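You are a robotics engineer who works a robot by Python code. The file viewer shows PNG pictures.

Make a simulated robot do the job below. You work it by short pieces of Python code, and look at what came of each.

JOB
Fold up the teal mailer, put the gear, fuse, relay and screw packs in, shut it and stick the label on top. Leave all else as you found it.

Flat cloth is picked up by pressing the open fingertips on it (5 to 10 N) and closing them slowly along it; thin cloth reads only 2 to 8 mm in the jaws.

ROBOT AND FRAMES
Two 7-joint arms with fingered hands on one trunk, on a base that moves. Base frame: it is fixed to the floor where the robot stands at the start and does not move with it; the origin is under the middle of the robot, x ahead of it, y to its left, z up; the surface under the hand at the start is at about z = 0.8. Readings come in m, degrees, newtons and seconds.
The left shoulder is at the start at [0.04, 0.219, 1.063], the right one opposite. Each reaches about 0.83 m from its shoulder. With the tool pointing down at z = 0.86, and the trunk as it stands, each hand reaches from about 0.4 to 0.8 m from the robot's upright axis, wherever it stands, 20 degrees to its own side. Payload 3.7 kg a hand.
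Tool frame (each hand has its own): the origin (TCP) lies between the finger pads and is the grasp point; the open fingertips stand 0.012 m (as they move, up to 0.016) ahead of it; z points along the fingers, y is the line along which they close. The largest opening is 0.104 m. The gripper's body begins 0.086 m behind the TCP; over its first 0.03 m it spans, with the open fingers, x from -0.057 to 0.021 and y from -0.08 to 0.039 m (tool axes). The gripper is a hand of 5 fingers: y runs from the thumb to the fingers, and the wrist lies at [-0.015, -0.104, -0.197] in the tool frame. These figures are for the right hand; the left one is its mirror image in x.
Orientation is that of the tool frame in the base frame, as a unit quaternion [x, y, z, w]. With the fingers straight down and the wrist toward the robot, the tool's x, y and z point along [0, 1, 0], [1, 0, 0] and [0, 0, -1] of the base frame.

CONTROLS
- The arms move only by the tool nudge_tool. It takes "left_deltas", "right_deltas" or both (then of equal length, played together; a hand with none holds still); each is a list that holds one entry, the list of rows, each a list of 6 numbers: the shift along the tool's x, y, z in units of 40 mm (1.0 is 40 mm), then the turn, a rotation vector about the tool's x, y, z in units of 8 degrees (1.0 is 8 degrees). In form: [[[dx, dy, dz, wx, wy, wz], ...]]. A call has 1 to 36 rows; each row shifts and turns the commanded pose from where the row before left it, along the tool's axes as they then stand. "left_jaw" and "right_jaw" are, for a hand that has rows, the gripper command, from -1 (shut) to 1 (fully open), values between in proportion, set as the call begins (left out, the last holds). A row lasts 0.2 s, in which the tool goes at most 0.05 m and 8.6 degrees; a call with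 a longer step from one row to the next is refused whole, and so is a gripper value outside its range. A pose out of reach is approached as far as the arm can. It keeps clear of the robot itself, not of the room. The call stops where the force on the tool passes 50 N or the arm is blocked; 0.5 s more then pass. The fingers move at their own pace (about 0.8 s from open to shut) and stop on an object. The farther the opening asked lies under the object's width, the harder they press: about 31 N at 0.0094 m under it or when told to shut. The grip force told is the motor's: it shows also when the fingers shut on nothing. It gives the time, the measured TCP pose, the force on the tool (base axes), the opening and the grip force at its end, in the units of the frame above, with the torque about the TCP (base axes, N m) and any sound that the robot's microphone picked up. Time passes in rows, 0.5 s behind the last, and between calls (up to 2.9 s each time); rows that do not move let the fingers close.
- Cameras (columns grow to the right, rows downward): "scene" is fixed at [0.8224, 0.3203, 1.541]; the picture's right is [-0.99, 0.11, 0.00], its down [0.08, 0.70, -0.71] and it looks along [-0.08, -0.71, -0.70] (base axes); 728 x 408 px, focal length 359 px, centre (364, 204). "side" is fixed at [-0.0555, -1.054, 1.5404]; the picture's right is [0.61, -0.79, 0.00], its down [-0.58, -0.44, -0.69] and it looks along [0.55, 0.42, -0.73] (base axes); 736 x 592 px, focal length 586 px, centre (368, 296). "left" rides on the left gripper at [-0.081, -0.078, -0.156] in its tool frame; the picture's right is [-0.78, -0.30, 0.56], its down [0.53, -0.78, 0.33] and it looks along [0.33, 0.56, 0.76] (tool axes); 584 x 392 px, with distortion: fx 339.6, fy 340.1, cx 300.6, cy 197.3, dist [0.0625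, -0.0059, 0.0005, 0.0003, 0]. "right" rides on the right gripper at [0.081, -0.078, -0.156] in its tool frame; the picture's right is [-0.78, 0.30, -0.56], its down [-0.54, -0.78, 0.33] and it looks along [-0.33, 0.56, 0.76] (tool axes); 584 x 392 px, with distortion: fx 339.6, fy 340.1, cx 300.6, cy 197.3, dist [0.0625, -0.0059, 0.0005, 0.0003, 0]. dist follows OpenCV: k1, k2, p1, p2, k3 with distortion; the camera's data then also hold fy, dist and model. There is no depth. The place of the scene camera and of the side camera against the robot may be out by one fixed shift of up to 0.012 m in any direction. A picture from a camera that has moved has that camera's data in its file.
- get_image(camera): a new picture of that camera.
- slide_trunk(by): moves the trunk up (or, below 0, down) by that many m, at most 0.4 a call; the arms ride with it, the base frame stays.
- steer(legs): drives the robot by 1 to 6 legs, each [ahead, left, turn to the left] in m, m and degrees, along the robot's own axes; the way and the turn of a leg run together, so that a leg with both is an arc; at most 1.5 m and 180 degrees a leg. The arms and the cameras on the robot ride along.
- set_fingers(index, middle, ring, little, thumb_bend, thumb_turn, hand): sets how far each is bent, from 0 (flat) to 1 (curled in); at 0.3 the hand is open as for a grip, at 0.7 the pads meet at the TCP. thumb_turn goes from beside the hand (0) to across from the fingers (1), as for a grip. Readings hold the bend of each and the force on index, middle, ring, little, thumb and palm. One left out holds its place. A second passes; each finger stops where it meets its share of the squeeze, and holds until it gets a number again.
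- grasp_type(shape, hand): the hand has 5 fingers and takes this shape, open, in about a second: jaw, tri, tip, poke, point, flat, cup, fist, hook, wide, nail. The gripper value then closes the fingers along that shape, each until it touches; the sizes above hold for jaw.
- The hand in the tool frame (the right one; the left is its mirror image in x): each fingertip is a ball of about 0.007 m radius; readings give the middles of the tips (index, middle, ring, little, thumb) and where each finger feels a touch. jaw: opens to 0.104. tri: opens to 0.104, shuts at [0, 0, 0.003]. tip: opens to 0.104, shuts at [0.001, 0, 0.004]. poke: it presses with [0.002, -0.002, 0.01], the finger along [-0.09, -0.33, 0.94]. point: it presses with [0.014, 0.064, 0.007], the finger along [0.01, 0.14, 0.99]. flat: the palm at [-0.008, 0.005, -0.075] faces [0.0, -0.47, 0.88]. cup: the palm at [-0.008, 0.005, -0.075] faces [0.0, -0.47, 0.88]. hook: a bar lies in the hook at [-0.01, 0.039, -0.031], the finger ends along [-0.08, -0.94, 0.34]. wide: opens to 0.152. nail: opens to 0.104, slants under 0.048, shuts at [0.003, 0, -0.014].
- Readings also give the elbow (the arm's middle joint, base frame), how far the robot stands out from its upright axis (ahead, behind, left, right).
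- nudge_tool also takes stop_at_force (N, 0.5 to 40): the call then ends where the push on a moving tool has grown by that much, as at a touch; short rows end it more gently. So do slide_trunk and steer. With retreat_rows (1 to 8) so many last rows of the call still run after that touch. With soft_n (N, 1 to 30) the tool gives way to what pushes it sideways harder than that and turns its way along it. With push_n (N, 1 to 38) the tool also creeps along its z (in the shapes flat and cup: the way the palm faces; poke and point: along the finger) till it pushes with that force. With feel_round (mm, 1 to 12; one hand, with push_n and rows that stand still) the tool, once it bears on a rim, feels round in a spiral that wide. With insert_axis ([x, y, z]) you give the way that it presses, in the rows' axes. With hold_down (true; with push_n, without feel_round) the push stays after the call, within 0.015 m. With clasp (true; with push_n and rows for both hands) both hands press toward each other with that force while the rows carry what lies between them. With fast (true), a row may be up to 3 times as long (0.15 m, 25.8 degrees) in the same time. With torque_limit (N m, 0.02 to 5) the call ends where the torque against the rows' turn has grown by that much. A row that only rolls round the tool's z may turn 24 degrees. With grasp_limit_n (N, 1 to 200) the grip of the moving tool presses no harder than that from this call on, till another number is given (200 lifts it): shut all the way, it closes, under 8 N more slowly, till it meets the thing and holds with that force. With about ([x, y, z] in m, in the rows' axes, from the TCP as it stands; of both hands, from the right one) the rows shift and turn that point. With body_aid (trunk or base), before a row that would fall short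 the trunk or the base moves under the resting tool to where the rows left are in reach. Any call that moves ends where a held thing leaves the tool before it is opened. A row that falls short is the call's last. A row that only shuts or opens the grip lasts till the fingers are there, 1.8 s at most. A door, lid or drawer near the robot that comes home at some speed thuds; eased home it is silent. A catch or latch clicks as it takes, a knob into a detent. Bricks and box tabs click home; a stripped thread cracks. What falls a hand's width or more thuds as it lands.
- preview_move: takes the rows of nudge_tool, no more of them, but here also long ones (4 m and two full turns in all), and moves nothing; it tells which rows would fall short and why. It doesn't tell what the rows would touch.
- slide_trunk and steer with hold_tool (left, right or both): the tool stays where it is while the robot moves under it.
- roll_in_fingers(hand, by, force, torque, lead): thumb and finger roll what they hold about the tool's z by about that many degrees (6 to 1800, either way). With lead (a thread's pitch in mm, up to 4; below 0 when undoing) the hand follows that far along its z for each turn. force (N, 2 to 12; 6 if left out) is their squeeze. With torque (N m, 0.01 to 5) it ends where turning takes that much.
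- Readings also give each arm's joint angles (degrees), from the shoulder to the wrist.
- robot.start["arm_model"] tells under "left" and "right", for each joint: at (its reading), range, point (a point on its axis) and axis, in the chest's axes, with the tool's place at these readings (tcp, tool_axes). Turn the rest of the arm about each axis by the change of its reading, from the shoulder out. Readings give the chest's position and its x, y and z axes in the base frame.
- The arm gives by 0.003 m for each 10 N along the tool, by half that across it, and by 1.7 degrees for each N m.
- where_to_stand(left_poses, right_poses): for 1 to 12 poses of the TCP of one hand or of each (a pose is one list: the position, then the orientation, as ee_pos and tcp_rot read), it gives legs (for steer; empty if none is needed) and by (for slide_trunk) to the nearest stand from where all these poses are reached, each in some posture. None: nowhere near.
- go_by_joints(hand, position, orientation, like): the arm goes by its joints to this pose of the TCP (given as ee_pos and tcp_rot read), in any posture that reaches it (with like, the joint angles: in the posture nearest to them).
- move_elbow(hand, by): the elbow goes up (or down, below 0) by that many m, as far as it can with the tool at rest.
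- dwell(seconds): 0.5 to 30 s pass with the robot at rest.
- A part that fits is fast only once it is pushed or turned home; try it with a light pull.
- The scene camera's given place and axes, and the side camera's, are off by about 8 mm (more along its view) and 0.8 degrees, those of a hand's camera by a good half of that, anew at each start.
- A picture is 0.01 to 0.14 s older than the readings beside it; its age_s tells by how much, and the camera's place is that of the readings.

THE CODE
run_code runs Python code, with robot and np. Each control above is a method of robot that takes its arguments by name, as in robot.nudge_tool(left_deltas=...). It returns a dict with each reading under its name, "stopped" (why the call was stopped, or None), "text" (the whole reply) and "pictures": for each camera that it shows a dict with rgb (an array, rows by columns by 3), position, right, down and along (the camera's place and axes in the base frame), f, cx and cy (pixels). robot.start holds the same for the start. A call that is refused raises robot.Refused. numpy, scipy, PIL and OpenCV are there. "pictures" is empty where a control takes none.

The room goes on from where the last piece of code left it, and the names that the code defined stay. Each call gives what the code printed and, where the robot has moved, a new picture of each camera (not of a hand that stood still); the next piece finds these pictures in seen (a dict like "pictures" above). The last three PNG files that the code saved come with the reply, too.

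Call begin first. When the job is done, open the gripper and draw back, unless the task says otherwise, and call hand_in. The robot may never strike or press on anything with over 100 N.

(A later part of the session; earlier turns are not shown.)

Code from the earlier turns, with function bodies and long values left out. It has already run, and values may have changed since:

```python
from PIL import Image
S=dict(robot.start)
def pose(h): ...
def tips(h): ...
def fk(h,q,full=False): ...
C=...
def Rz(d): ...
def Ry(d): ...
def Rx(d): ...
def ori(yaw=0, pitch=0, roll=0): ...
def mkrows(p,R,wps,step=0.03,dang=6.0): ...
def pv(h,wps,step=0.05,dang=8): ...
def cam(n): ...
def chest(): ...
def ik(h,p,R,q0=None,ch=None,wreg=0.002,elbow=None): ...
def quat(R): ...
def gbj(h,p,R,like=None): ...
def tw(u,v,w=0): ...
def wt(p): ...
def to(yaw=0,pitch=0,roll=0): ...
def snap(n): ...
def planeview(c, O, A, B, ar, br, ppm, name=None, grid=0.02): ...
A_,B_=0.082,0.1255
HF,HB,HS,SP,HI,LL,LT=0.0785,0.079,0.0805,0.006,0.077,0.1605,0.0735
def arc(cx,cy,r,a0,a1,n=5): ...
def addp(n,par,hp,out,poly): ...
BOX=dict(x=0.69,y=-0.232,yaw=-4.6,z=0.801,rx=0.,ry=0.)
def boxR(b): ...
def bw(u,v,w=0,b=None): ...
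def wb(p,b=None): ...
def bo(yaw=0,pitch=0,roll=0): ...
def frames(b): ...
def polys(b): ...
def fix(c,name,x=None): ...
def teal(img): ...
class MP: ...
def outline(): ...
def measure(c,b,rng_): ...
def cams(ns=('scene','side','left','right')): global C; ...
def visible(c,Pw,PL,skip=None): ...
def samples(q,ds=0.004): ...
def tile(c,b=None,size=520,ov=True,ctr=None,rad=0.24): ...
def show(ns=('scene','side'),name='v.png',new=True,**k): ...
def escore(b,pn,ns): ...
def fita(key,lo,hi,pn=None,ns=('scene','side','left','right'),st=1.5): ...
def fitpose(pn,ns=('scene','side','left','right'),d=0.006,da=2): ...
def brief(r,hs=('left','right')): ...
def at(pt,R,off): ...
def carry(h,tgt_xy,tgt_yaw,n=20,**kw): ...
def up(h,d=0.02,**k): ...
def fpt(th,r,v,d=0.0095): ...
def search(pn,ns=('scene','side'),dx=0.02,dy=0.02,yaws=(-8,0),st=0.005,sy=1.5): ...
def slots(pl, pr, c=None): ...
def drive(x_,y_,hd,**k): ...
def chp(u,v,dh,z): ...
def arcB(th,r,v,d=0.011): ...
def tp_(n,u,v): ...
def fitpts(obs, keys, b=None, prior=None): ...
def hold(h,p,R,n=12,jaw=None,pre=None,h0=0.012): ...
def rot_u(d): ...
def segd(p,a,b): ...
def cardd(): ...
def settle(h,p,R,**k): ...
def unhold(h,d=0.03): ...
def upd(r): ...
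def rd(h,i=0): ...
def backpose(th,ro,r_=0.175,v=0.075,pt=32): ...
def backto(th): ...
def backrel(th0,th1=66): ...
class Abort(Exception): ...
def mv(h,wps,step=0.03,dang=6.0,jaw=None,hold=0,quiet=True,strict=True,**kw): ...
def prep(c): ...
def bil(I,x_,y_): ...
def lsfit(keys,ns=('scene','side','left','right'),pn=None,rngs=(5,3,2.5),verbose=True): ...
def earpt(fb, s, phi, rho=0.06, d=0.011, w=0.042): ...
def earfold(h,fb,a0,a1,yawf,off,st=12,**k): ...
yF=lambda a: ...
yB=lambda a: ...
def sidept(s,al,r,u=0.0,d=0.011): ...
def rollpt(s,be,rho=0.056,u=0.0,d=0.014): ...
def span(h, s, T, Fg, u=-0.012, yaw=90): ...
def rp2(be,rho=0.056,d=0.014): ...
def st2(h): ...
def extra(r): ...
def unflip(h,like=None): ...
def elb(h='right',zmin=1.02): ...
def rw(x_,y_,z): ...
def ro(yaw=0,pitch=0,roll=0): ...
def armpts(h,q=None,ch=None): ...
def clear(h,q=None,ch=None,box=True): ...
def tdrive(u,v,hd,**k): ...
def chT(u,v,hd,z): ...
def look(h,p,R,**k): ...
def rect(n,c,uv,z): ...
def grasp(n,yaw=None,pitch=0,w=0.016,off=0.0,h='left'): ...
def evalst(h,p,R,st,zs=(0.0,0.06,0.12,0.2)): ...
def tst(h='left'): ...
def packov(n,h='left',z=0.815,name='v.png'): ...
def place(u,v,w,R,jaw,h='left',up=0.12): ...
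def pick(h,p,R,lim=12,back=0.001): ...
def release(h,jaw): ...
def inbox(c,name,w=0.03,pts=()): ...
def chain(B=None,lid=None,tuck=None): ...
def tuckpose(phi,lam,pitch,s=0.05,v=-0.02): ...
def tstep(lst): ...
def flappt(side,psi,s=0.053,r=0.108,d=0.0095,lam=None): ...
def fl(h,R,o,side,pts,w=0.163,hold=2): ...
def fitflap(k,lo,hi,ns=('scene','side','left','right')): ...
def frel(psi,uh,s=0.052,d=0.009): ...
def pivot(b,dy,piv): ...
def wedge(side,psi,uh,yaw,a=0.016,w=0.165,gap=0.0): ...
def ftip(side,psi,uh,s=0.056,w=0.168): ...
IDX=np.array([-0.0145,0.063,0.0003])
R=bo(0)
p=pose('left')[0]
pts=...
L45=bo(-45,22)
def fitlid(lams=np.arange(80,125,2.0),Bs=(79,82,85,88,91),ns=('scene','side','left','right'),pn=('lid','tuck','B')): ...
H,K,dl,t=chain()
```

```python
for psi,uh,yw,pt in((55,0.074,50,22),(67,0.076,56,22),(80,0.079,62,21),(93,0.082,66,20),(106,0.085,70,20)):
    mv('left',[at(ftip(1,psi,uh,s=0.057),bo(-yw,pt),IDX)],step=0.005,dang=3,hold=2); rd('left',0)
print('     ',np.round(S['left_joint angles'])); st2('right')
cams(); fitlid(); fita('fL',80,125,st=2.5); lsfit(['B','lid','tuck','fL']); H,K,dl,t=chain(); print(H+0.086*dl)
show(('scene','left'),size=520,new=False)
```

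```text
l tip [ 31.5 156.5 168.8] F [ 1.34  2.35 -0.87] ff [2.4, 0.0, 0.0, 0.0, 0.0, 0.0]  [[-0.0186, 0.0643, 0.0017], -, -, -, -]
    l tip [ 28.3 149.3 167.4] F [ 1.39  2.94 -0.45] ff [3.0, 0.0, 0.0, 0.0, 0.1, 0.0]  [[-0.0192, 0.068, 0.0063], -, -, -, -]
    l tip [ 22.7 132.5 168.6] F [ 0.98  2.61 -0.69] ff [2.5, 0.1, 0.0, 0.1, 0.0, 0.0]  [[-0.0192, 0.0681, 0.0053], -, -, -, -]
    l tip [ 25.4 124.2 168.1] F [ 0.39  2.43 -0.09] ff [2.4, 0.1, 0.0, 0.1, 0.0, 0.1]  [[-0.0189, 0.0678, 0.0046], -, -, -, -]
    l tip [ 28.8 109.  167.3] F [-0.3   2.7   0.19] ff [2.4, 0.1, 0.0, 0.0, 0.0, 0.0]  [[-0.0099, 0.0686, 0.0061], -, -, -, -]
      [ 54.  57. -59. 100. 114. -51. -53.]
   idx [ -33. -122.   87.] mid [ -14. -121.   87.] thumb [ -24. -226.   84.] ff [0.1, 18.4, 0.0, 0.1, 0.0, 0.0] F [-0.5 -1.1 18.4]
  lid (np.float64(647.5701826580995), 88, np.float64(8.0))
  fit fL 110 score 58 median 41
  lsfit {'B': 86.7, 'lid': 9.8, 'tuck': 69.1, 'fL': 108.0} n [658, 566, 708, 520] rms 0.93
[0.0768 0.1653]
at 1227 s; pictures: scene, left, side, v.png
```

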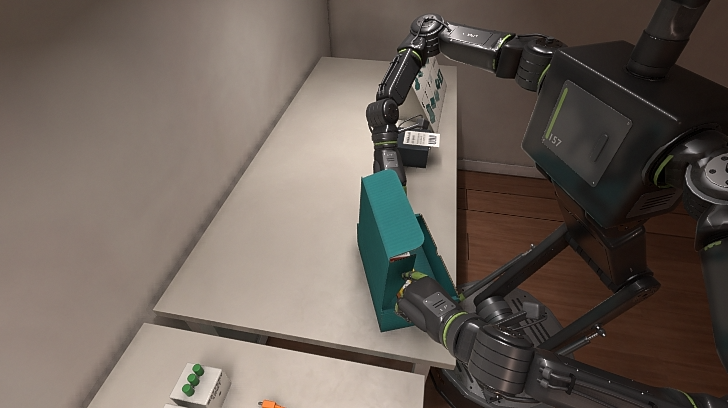

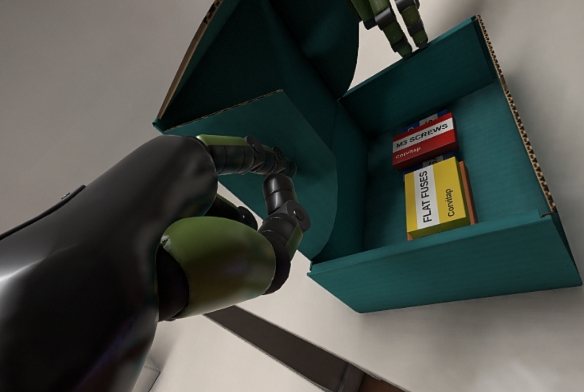

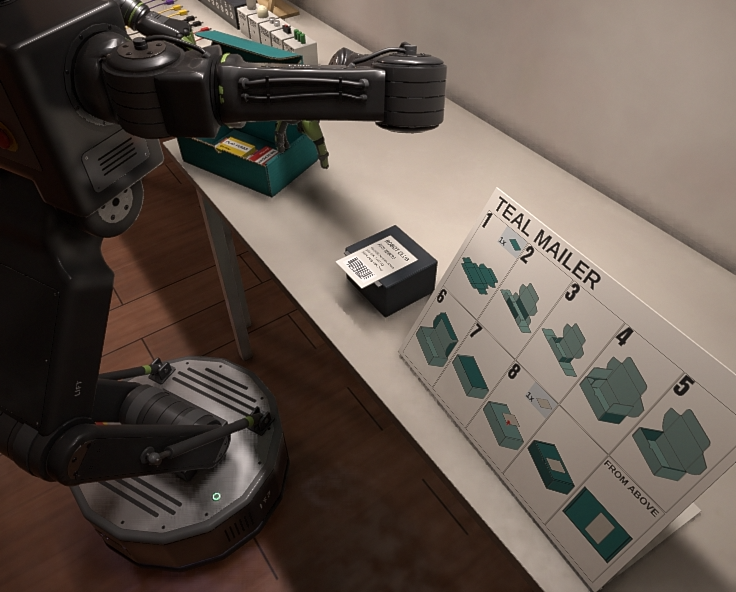

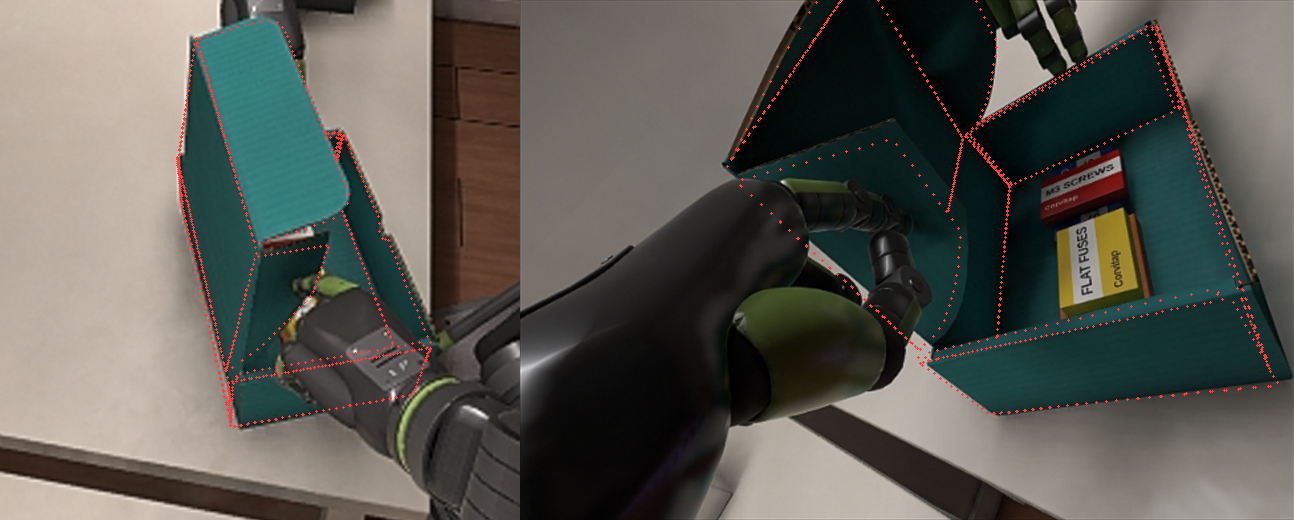

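```python
lsfit(['x','y','yaw'],pn=['base','F','SR','SL','spR','spL','IL','IR']); lsfit(['x','y','yaw','B','lid','tuck'],pn=['base','F','SR','SL','spR','spL','IL','IR','B','lid','tuck'])
H,K,dl,t=chain(); uh0=(H+0.088*dl)[0]; print(uh0); rd('left',0)
for psi,du,yw,pt in((118,0.003,72,20),(127,0.006,74,18),(132,0.007,74,18)):
    mv('left',[at(ftip(1,psi,uh0+du,s=0.056),bo(-yw,pt),IDX)],step=0.005,dang=3,hold=2); rd('left',0)
cams(); fitlid(); lsfit(['x','y','yaw','B','lid','tuck'],pn=['base','F','SR','SL','spR','spL','IL','IR','B','lid','tuck']); H,K,dl,t=chain(); print(H+0.088*dl); rd('left',0)
for psi in (115,108,102,96,90):
    mv('left',[at(ftip(1,psi,uh0),bo(-74,18),IDX)],step=0.006,hold=1); rd('left',0)
mv('left',[at(bw(0.02,0.17,0.175),bo(-74,18),IDX),at(bw(0.03,0.19,0.21),bo(-35,5),IDX)],step=0.015,dang=5); print(np.round(S['left_joint angles']))
cams(); fitlid(); fita('fL',80,115,st=2.5); lsfit(['x','y','yaw','B','lid','tuck','fL']); st2('right')
show(('scene','left'),size=600,new=False)
```

```text
lsfit {'x': 0.6718, 'y': -0.1585, 'yaw': 5.2} n [204, 357, 562, 412] rms 0.70
  lsfit {'x': 0.6718, 'y': -0.1586, 'yaw': 5.1, 'B': 82.7, 'lid': 14.6, 'tuck': 67.6} n [574, 524, 702, 451] rms 0.71
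0.08092640711078435
    l tip [ 34.5 108.  167.3] F [-0.23  2.71  0.19] ff [2.4, 0.1, 0.0, 0.0, 0.0, 0.0]  [[-0.0099, 0.0686, 0.0061], -, -, -, -]
    l tip [ 30.9  98.6 166. ] F [0.22 2.08 0.26] ff [2.3, 0.0, 0.0, 0.0, 0.0, 0.0]  [[-0.0112, 0.0691, 0.0052], -, -, -, -]
    l tip [ 37.5  91.6 167.5] F [-0.95  2.37  0.46] ff [2.4, 0.0, 0.1, 0.0, 0.0, 0.0]  [[-0.0104, 0.07, 0.0054], -, -, -, -]
    l tip [ 43.4  84.8 167.4] F [-1.24  2.37  0.23] ff [2.2, 0.1, 0.0, 0.1, 0.0, 0.0]  [[-0.0104, 0.0697, 0.0056], -, -, -, -]
  lid (np.float64(671.4150614443867), 82, np.float64(8.0))
  lsfit {'x': 0.671, 'y': -0.1559, 'yaw': 4.9, 'B': 80.8, 'lid': 10.4, 'tuck': 68.9} n [522, 527, 719, 453] rms 0.78
[0.0929 0.167 ]
    l tip [ 43.8  82.2 167.4] F [-1.25  2.37  0.23] ff [2.2, 0.1, 0.0, 0.1, 0.0, 0.0]  [[-0.0104, 0.0697, 0.0056], -, -, -, -]
    l tip [ 27.   99.  166.5] F [-0.59  0.15  0.2 ] ff [0.5, 0.0, 0.0, 0.0, 0.0, 0.0]  [[-0.0105, 0.0693, 0.0052], -, -, -, -]
    l tip [ 26.2 109.6 167.6] F [-0.17  0.42  0.1 ] ff [0.2, 0.0, 0.0, 0.0, 0.0, 0.0] 
    l tip [ 25.4 114.8 167.4] F [ 0.17 -0.32 -0.9 ] ff [0.1, 0.1, 0.1, 0.0, 0.1, 0.1] 
    l tip [ 26.8 120.4 166.6] F [ 0.18 -0.22 -0.7 ] ff [0.0, 0.1, 0.0, 0.1, 0.1, 0.1] 
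    l tip [ 24.7 125.2 166.7] F [-1.2  0.1 -0.1] ff [0.1, 0.1, 0.0, 0.0, 0.0, 0.0] 
[ 65.  73. -61. 123.  79. -56.  10.]
  lid (np.float64(583.6484666385005), 82, np.float64(10.0))
  fit fL 104.2 score 54 median 38
  lsfit {'x': 0.6709, 'y': -0.1583, 'yaw': 4.9, 'B': 81.1, 'lid': 11.9, 'tuck': 68.3, 'fL': 101.5} n [641, 583, 404, 455] rms 0.78
   idx [ -31. -123.   87.] mid [ -13. -124.   89.] thumb [ -25. -227.   84.] ff [0.1, 19.7, 0.0, 0.1, 0.0, 0.0] F [ 0.5  0.1 19.3]
at 1237 s; pictures: scene, left, side, v.png
```

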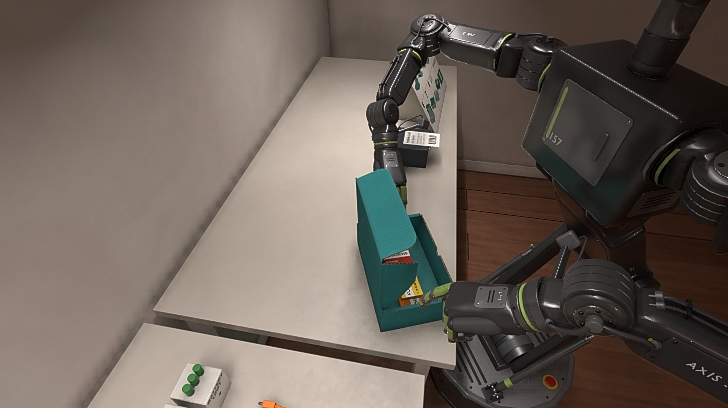

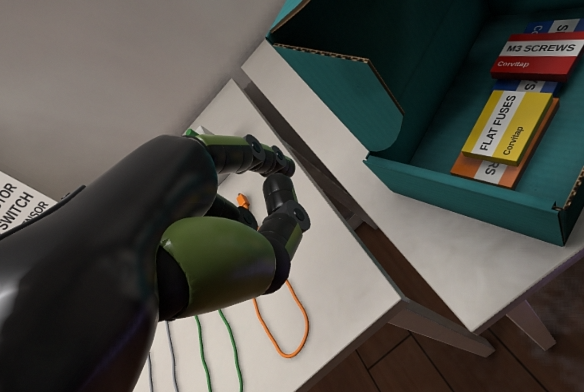

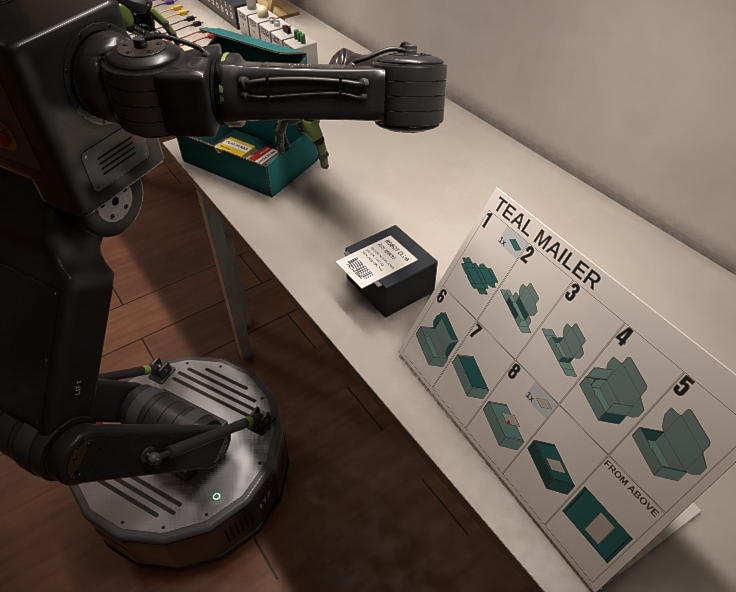

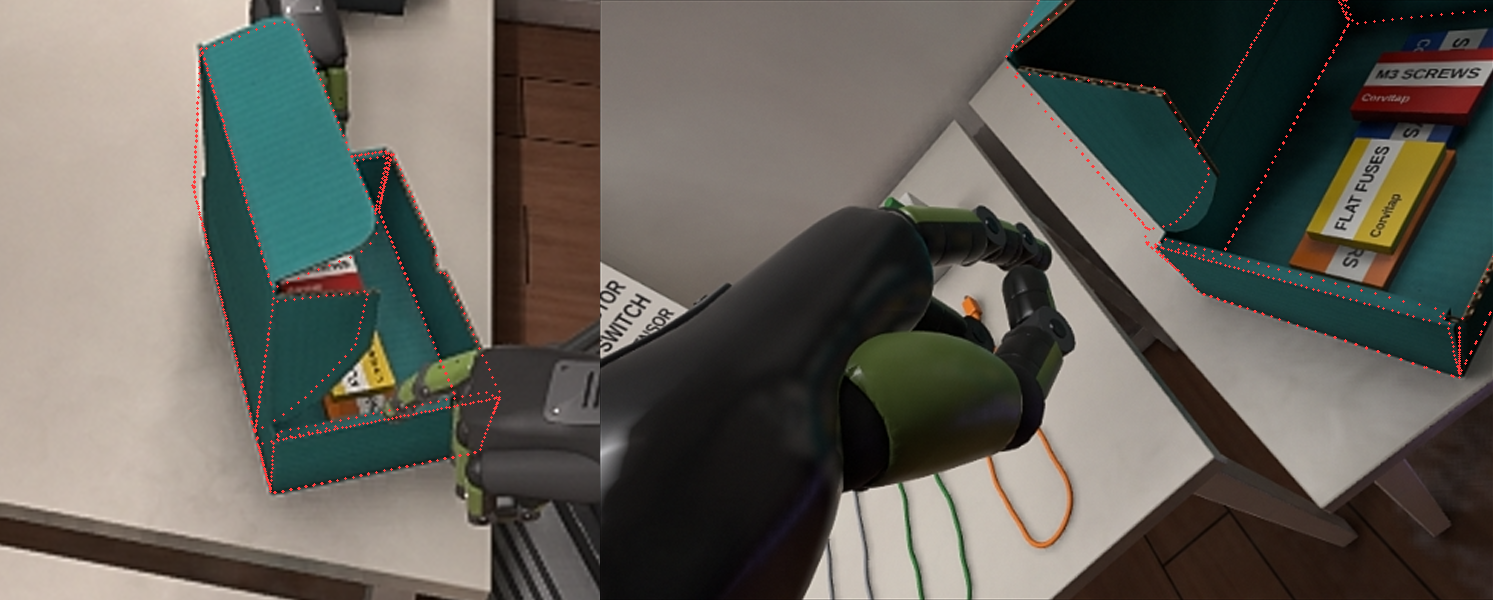

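```python
unhold('right',0.012)
RRp=bo(90,22); offR=np.mean(S['right_fingertips'][:2],0)
cams(); lsfit(['x','y','yaw'],pn=['base','F','SR','SL','spR','spL','IL','IR'])
def hold2(h,pt,R,off,n):
    mv(h,[at(pt+[0,0,0.012],R,off)],step=0.01,dang=4,hold=1)
    e=pt+[0,0,0.012]-tips(h)[:2].mean(0); e[2]=0; print('  corr',np.round(e@Rz(BOX['yaw'])*1000,1))
    r=mv(h,[at(pt+[0,0,-0.008],R,off)],step=0.003,stop_at_force=5); st2(h)
    ax=[float(x) for x in pose(h)[1].T@[0,0,-1.]]
    r=upd(robot.nudge_tool(**{h+'_deltas':[[[0]*6]*8]},push_n=n,hold_down=True,insert_axis=ax)); brief(r,(h,)); st2(h)
try:
    hold2('right',bw(-0.025,-0.1255,0.087),RRp,offR,17)
except robot.Refused as e: print('REFUSED',e)
print(np.round(S['right_joint angles']),clear('right',box=False))
```

```text
lsfit {'x': 0.6711, 'y': -0.158, 'yaw': 5.1} n [277, 378, 292, 404] rms 0.71
  corr [-0.7 -1.1  0. ]
   idx [ -33. -122.   86.] mid [ -16. -121.   87.] thumb [ -25. -218.   47.] ff [1.0, 0.4, 0.0, 0.0, 0.0, 0.1] F [-0.7  0.2  0.6]
  >> right_still pressing with: 17
  >> right_touch: [[0.0089, 0.0495, 0.0066], [-0.0087, 0.0502, 0.0081], -, -, -]
   R box mm [ -24.  -170.9   66.4] F [-0.9 -1.7 13. ] w 0.088 ff [8.3, 8.6, 0.0, 0.0, 0.1, 0.0] q [ 65  66 -94  99 148 -43 -97]
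   idx [ -33. -122.   84.] mid [ -15. -122.   85.] thumb [ -24. -216.   43.] ff [8.3, 8.6, 0.0, 0.0, 0.1, 0.0] F [-0.9 -1.7 13. ]
[ 65.  66. -94.  99. 148. -43. -97.] (0.087, 'card', 'elbow')
at 1244 s; pictures: scene, right, side
```

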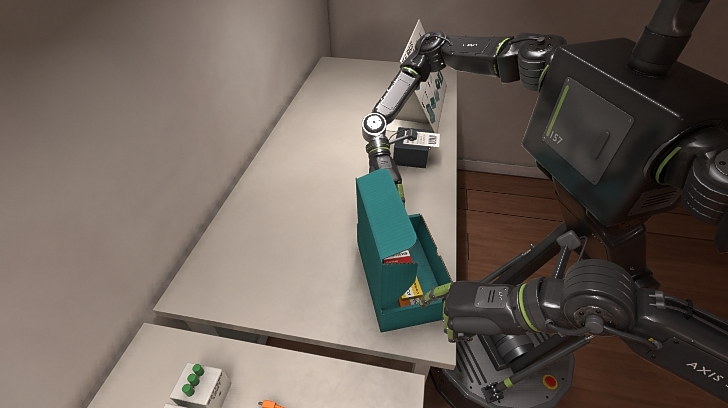

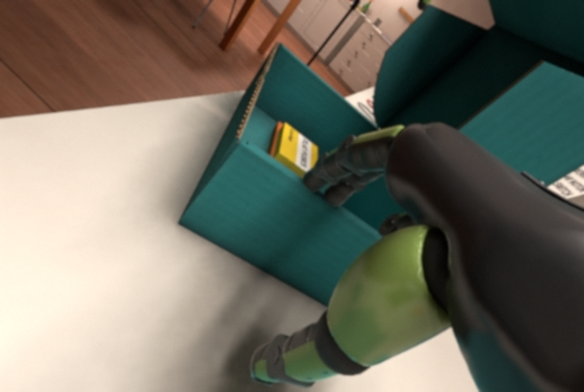

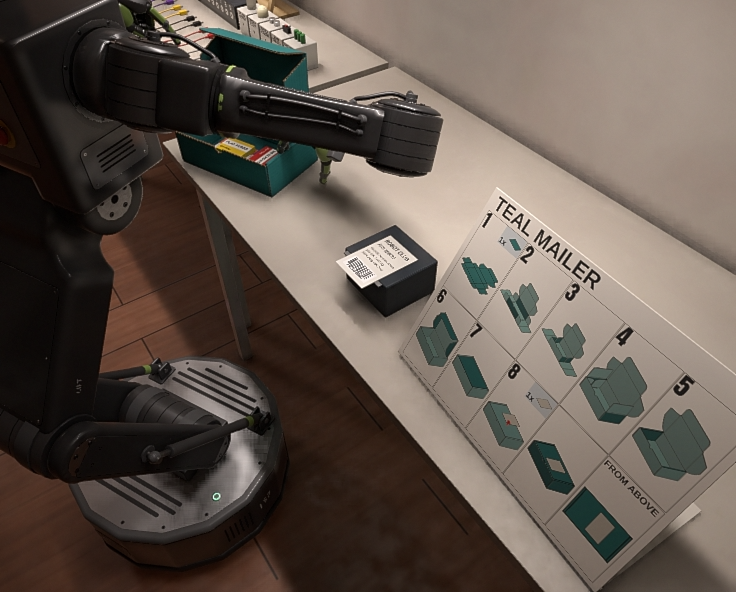

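```python
mv('left',[(bw(-0.03,0.21,0.29),bo(-20,0))],step=0.02,dang=5)
r=upd(robot.grasp_type(shape='tri',hand='left'))
mv('left',[(bw(0.02,0.08,0.32),bo(0,0)),(bw(0.052,-0.03,0.31),bo(0,-4))],step=0.025,dang=5,jaw=1.0,grasp_limit_n=200)
offL=np.mean(S['left_fingertips'][:2],0); print(offL,S['left_fingertips'][4],np.round(S['left_joint angles']))
VC=-0.03
def lidpt(al,r=0.14,d=0.0095,uh=0.084,v=None):
    a=np.radians(al); return bw(uh-r*np.cos(a)+d*np.sin(a),VC if v is None else v,0.080+r*np.sin(a)+d*np.cos(a))
Rc=bo(0,-4)
mv('left',[at(bw(0.112,VC,0.222),Rc,offL)],step=0.012,hold=1); st2('left')
for al in (85,77,69,61):
    mv('left',[at(lidpt(al),Rc,offL)],step=0.006,hold=2); st2('left')
st2('right')
cams(); BOX['B']=90; BOX['lid']=29; lsfit(['x','y','yaw','B','lid','tuck'])
show(('scene','side','right'),size=440,new=False)
```

```text
[0.0001 0.0592 0.0036] [0.0006, -0.0589, 0.0018] [ 98.  11. -77.  95.  66. -97.  76.]
   idx [111. -37. 223.] mid [111. -19. 222.] thumb [ -7. -27. 233.] ff [0.0, 0.0, 0.0, 0.1, 0.0, 0.1] F [-0.4 -0.3  1.7]
   idx [ 80. -39. 220.] mid [ 80. -21. 220.] thumb [-38. -29. 230.] ff [0.5, 0.1, 0.1, 0.0, 0.1, 0.1] F [0.3 0.4 0.6]
   idx [ 62. -40. 220.] mid [ 62. -23. 220.] thumb [-56. -30. 229.] ff [1.2, 0.1, 0.0, 0.0, 0.0, 0.0] F [1.  0.4 0.4]
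   idx [ 37. -37. 215.] mid [ 44. -21. 213.] thumb [-74. -29. 224.] ff [2.0, 0.0, 0.0, 0.0, 0.0, 0.1] F [ 1.6 -0.2  0.2]
   idx [ 15. -38. 206.] mid [ 25. -22. 206.] thumb [-93. -30. 217.] ff [1.7, 0.1, 0.0, 0.1, 0.0, 0.0] F [2.6 0.1 0.5]
   idx [ -31. -122.   85.] mid [ -13. -122.   86.] thumb [ -23. -216.   44.] ff [8.9, 8.7, 0.0, 0.1, 0.0, 0.1] F [-0.4  1.6 17.5]
  lsfit {'x': 0.673, 'y': -0.158, 'yaw': 5.0, 'B': 91.9, 'lid': 28.2, 'tuck': 70.5} n [674, 423, 316, 584] rms 0.79
at 1258 s; pictures: scene, left, side, v.png
```

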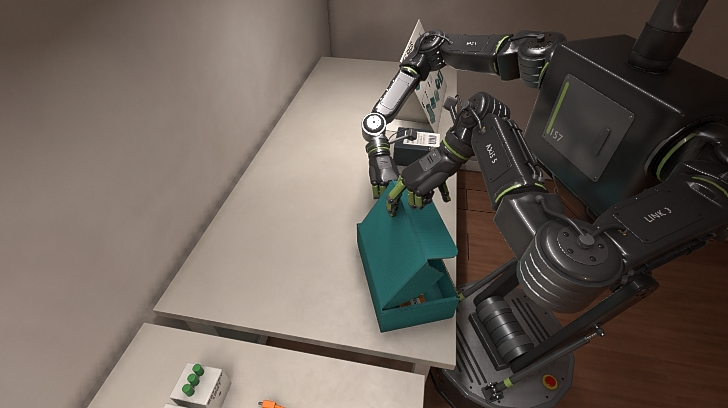

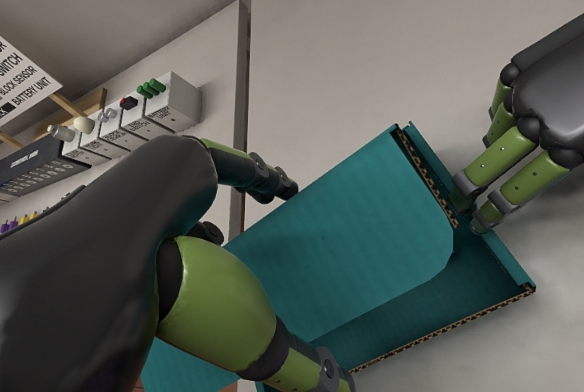

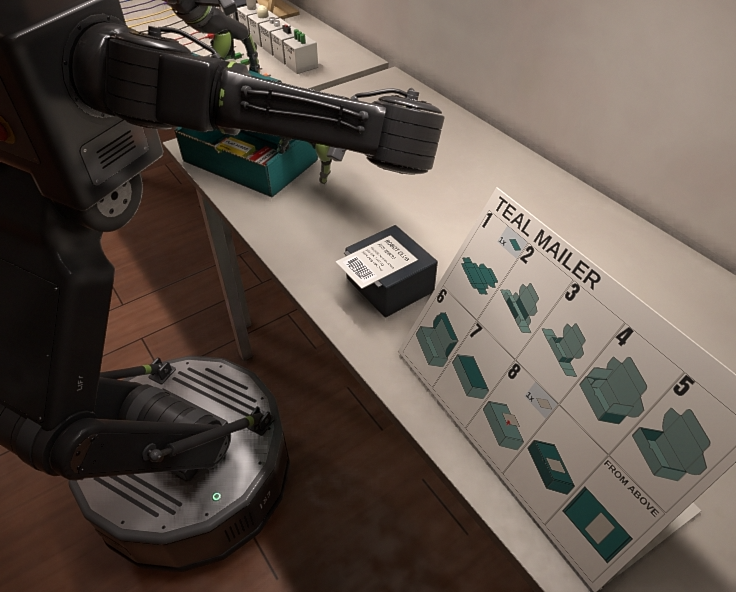

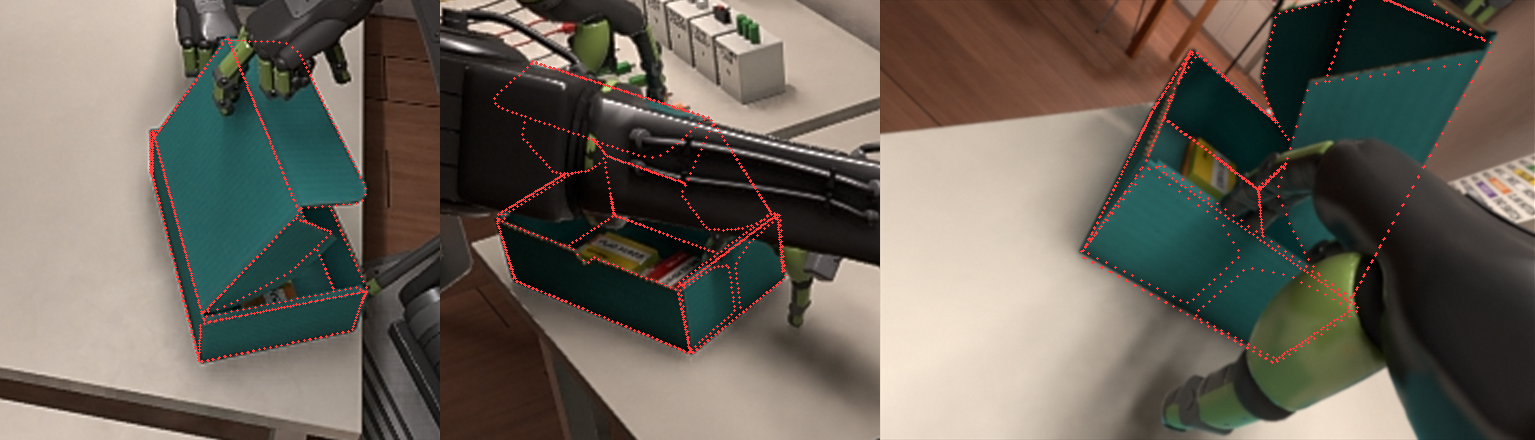

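```python
print(S['left_fingertips'],S['left_bend'],S['left_touch'])
for al,pt in ((55,-3),(49,-1),(43,2)):
    mv('left',[at(lidpt(al),bo(0,pt),offL)],step=0.005,hold=2); st2('left')
st2('right'); print(S['left_fingertips'],S['left_bend'])
cams(); BOX['B']=91; BOX['lid']=46; fita('lid',38,56,['lid','tuck']); lsfit(['B','lid','tuck'])
show(('scene','left','right'),size=440,new=False)
```

```text
[[-0.0073, 0.0497, 0.0043], [0.0082, 0.0599, 0.0041], [0.0245, -0.0069, -0.0555], [0.0361, -0.0088, -0.0618], [0.0006, -0.0589, 0.0018]] [0.36, 0.3, 0.95, 0.96, 0.34, 0.97] [[-0.0078, 0.0444, 0.0093], None, None, None, None]
   idx [  3. -38. 200.] mid [ 12. -22. 201.] thumb [-108.  -30.  208.] ff [1.7, 0.0, 0.0, 0.1, 0.0, 0.1] F [ 1.3 -0.4  0.8]
   idx [-11. -38. 192.] mid [  0. -22. 192.] thumb [-120.  -31.  196.] ff [1.7, 0.0, 0.0, 0.1, 0.1, 0.0] F [ 1.  -0.2  0.9]
   idx [-20. -38. 179.] mid [-13. -22. 180.] thumb [-133.  -30.  178.] ff [1.3, 0.0, 0.1, 0.1, 0.0, 0.0] F [ 0.4 -0.   1.7]
   idx [ -32. -122.   86.] mid [ -15. -123.   85.] thumb [ -24. -217.   44.] ff [9.0, 8.1, 0.0, 0.0, 0.0, 0.1] F [-0.4  2.1 17.1]
[[-0.0081, 0.0521, 0.005], [0.0082, 0.0599, 0.0041], [0.0245, -0.0069, -0.0555], [0.0361, -0.0088, -0.0618], [-0.0002, -0.0601, 0.0024]] [0.35, 0.3, 0.95, 0.96, 0.34, 0.97]
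  fit lid 46.5 score 369 median 238
  lsfit {'B': 91.8, 'lid': 45.3, 'tuck': 70.6} n [679, 399, 451, 503] rms 0.77
at 1265 s; pictures: scene, left, side, v.png
```

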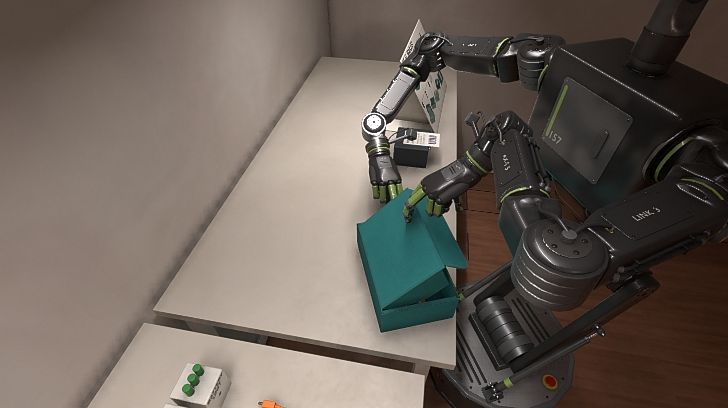

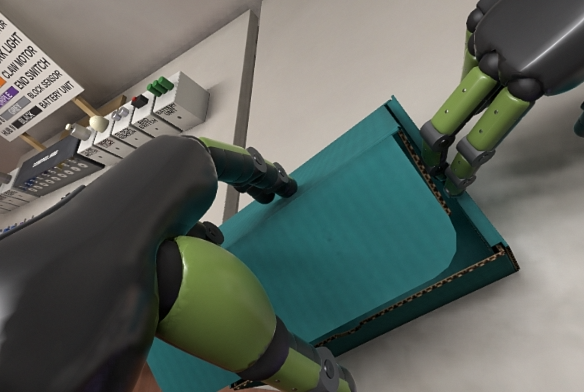

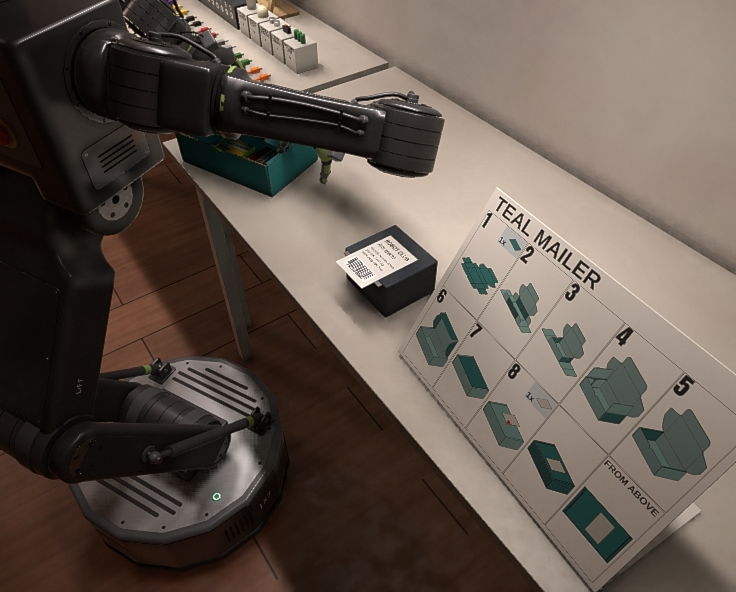

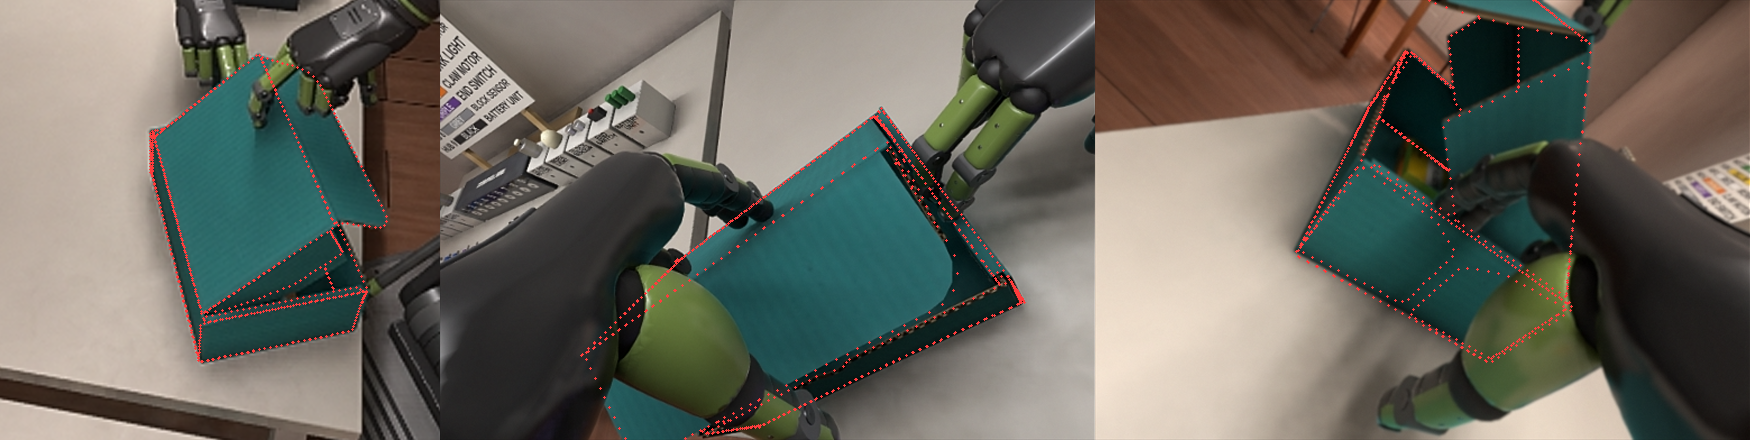

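```python
r=upd(robot.set_fingers(hand='left',index=0.33,middle=0.33,thumb_bend=0.60)); print(S['left_fingertips'],S['left_bend']); st2('left'); st2('right')
print([l for l in r['text'].split('\n') if 'press' in l])
```

```text
[[-0.0087, 0.0431, 0.0077], [0.011, 0.0547, 0.0044], [0.0245, -0.0069, -0.0555], [0.0361, -0.0088, -0.0618], [-0.0054, -0.0221, 0.0029]] [0.39, 0.33, 0.95, 0.96, 0.49, 0.98]
   idx [-29. -39. 177.] mid [-18. -19. 180.] thumb [-95. -36. 180.] ff [1.2, 0.0, 0.0, 0.1, 0.0, 0.0] F [ 1.1 -0.   0.8]
   idx [ -33. -122.   85.] mid [ -16. -122.   84.] thumb [ -25. -217.   44.] ff [9.0, 7.8, 0.1, 0.0, 0.0, 0.0] F [-0.4  1.9 17.1]
['right_still pressing with: 17']
at 1268 s; pictures: scene, left, side
```

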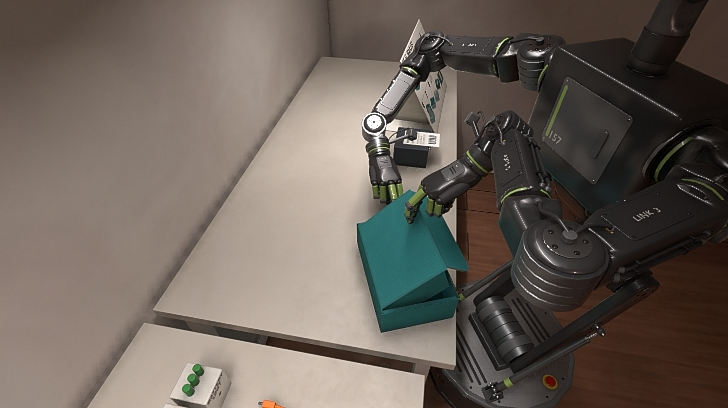

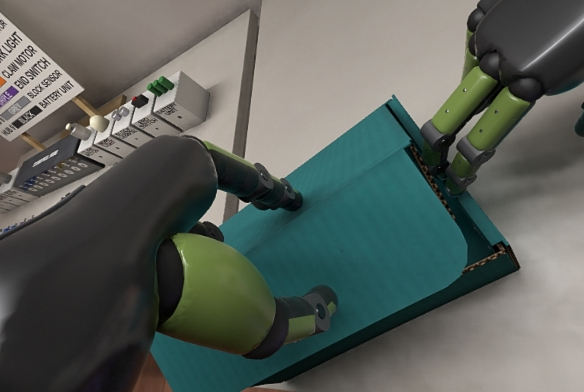

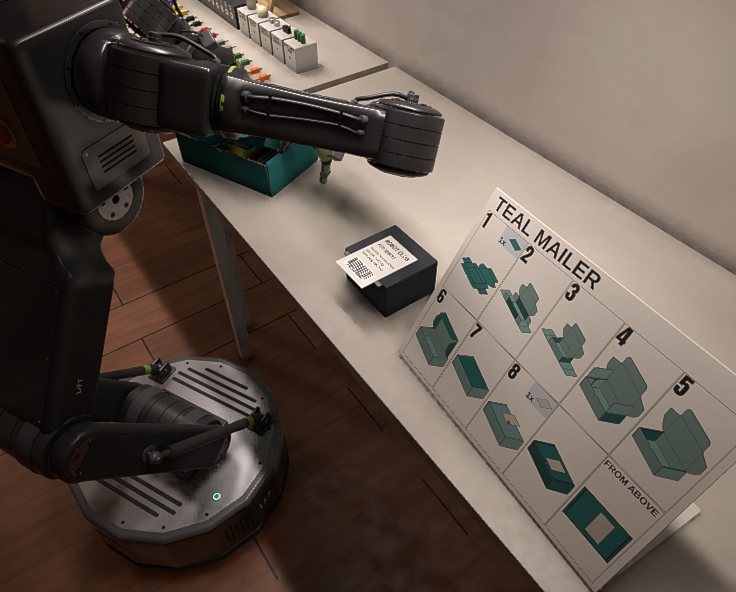

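```python
def lt(al,phi,s=0.048,uh=0.082,d=0.0092):
    ft=np.array(S['left_fingertips']); I=ft[0]; T=ft[4]; D=np.hypot(*(I-T)[1:])
    a=np.radians(al); f=np.radians(phi); rh=np.array([-np.cos(a),np.sin(a)]); dh=np.array([-np.sin(a),-np.cos(a)]); H=np.array([uh,0.080])
    tr=LL+s*np.cos(f)+d*np.sin(f); td=s*np.sin(f)-d*np.cos(f); rf=tr-np.sqrt(max(D**2-(td+d)**2,1e-6))
    Tw=H+tr*rh+td*dh; Iw=H+rf*rh-d*dh
    pit=np.degrees(np.arctan2(*(Iw-Tw)[::-1])+np.arctan2(I[2]-T[2],I[1]-T[1]))
    R=bo(0,pit); tip=H+(LL+LT*np.cos(f))*rh+LT*np.sin(f)*dh
    print('  plan al',al,'phi',phi,'rf %.3f pitch %.0f thumb'%(rf,pit),Tw.round(4),'tuck tip',tip.round(4))
    return at(bw(Tw[0],VC-0.005,Tw[1]),R,T)
for al,phi in ((40,74),(39,84),(38,93),(36,100)):
    mv('left',[lt(al,phi)],step=0.004,dang=2.5,hold=2); st2('left')
st2('right'); print(S['left_fingertips'],np.round(S['left_joint angles']))
cams(); BOX['B']=89; BOX['lid']=55; BOX['tuck']=98; fita('lid',46,64,['lid']); fita('tuck',80,115); lsfit(['B','lid','tuck'])
H,K,dl,t=chain(); print('hinge',H,'crease',K,'tip',K+LT*t)
show(('scene','left','right'),size=440,new=False)
```

```text
plan al 40 phi 74 rf 0.144 pitch 18 thumb [-0.0859  0.164 ] tuck tip [-0.1019  0.1421]
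   idx [-18. -37. 182.] mid [-13. -19. 185.] thumb [-86. -35. 163.] ff [0.0, 0.0, 0.1, 0.1, 1.2, 0.0] F [-0.5  0.3  1.1]
  plan al 39 phi 84 rf 0.131 pitch 16 thumb [-0.0832  0.1536] tuck tip [-0.0947  0.129 ]
   idx [-18. -36. 167.] mid [ -7. -18. 173.] thumb [-81. -34. 152.] ff [0.0, 0.1, 0.1, 0.1, 1.4, 0.0] F [ 0.2 -0.3  1.4]
  plan al 38 phi 93 rf 0.137 pitch 27 thumb [-0.0795  0.1448] tuck tip [-0.0866  0.1186]
   idx [-19. -38. 176.] mid [-13. -19. 181.] thumb [-83. -34. 146.] ff [0.1, 0.0, 0.1, 0.1, 2.3, 0.0] F [-1.5  0.4  1.6]
  plan al 36 phi 100 rf 0.120 pitch 20 thumb [-0.0772  0.1352] tuck tip [-0.0801  0.1083]
   idx [ -8. -39. 159.] mid [ -2. -21. 162.] thumb [-76. -36. 136.] ff [0.1, 0.1, 0.0, 0.0, 2.5, 0.0] F [-2.1  0.4  2.3]
   idx [ -33. -123.   86.] mid [ -16. -123.   84.] thumb [ -25. -217.   44.] ff [8.5, 9.2, 0.0, 0.0, 0.1, 0.0] F [-0.   1.7 17.2]
[[-0.0076, 0.0478, 0.0058], [0.011, 0.0547, 0.0044], [0.0245, -0.0069, -0.0555], [0.0361, -0.0088, -0.0618], [-0.0036, -0.0235, 0.0042]] [  86.    6. -109.  128.   25. -107.  119.]
  fit lid 56 score 243 median 135
  fit tuck 94 score 175 median 113
  lsfit {'B': 90.6, 'lid': 54.1, 'tuck': 95.5} n [666, 375, 385, 479] rms 0.82
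hinge [0.0812 0.08  ] crease [-0.0497  0.1729] tip [-0.0862  0.1091]
at 1276 s; pictures: scene, left, side, v.png
```

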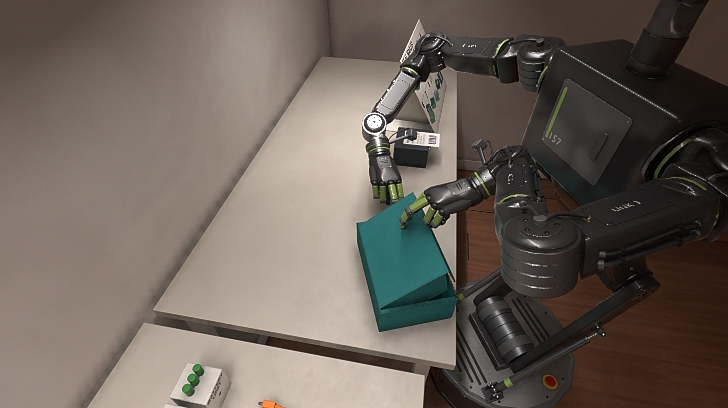

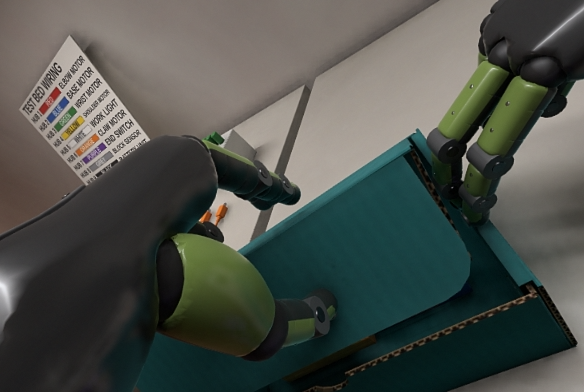

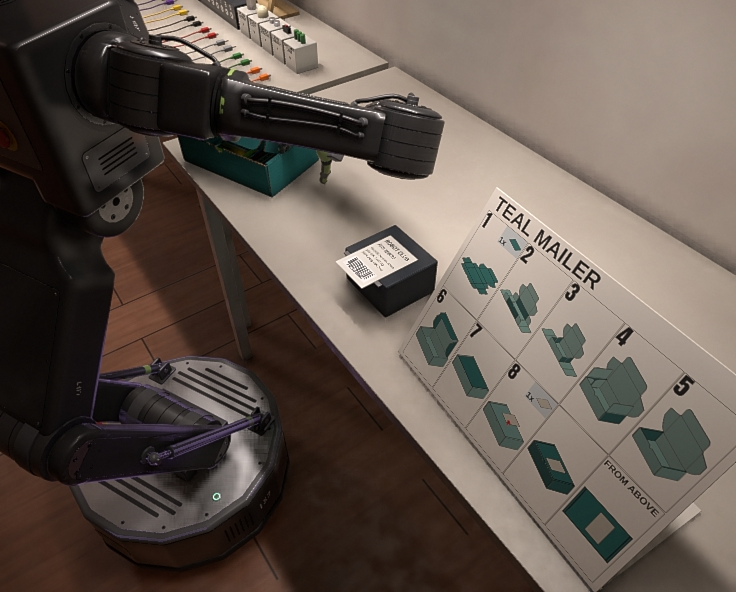

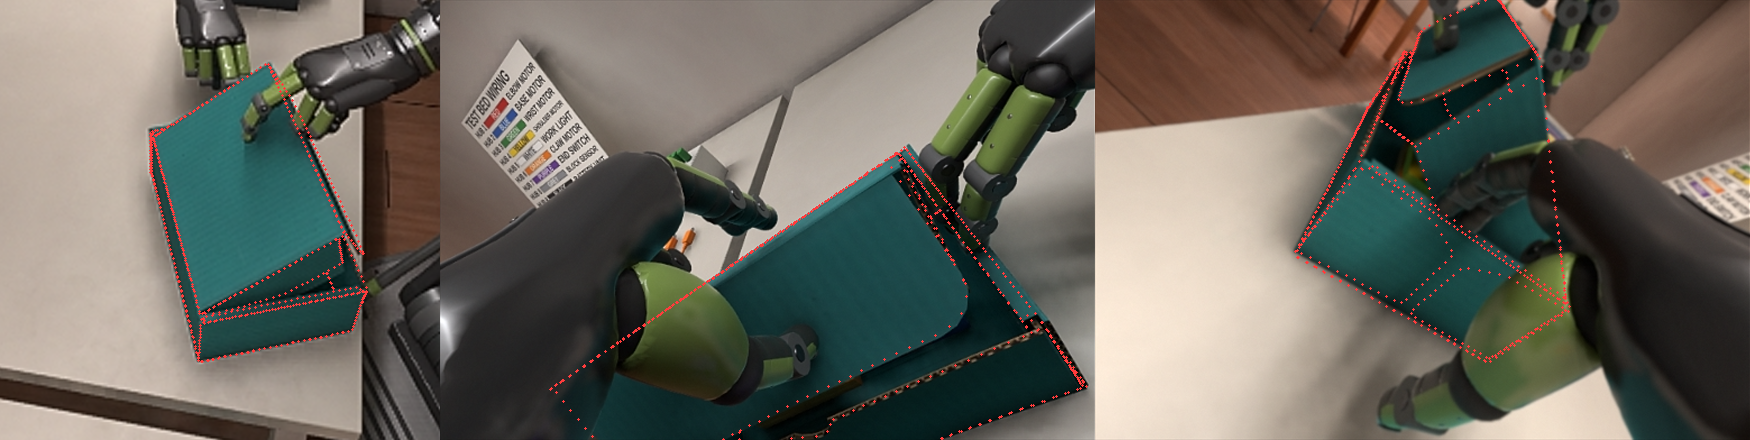

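```python
def thumbto(u,w,pit,step=0.003,**k):
    T=np.array(S['left_fingertips'][4]); r=mv('left',[at(bw(u,VC-0.005,w),bo(0,pit),[-0.004,-0.0235,0.004])],step=step,dang=2,hold=2,**k); st2('left'); return r
def ltfit():
    cams(); fita('lid',BOX['lid']-4,BOX['lid']+14,['lid']); fita('tuck',88,118); lsfit(['F','B','lid','tuck'])
    H,K,dl,t=chain(); print('hinge',H.round(4),'crease',K.round(4),'tip',(K+LT*t).round(4),'front top',(-A_-HF*np.cos(np.radians(BOX['F']))).round(4))
thumbto(-0.074,0.126,22); thumbto(-0.073,0.115,25)
st2('right'); print(np.round(S['left_joint angles']))
ltfit()
Image.fromarray(np.hstack([tile(C['scene'],size=600,ctr=bw(-0.05,0,0.1),rad=0.15),tile(C['right'],size=600,ov=False)[:,100:700]])).save('a.png')
```

```text
idx [ -9. -39. 151.] mid [ -3. -21. 155.] thumb [-76. -36. 127.] ff [0.0, 0.0, 0.1, 0.0, 3.8, 0.0] F [-3.1 -0.1  2.5]
   idx [ -8. -39. 142.] mid [ -2. -20. 146.] thumb [-74. -36. 114.] ff [0.0, 0.0, 0.0, 0.0, 3.9, 0.0] F [-4.5  0.1  2.5]
   idx [ -33. -123.   85.] mid [ -15. -123.   84.] thumb [ -25. -217.   44.] ff [8.8, 10.1, 0.0, 0.0, 0.0, 0.1] F [ 0.2 -0.5 17. ]
[  84.    4. -116.  127.   17. -109.  122.]
  fit lid 61.58 score 307 median 172
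  fit tuck 107.5 score 190 median 129
  lsfit {'F': 88.4, 'B': 90.4, 'lid': 61.7, 'tuck': 106.6} n [648, 375, 297, 494] rms 0.81
hinge [0.0815 0.08  ] crease [-0.0603  0.1551] tip [-0.0747  0.083 ] front top -0.0842
at 1278 s; pictures: scene, left, side, a.png
```

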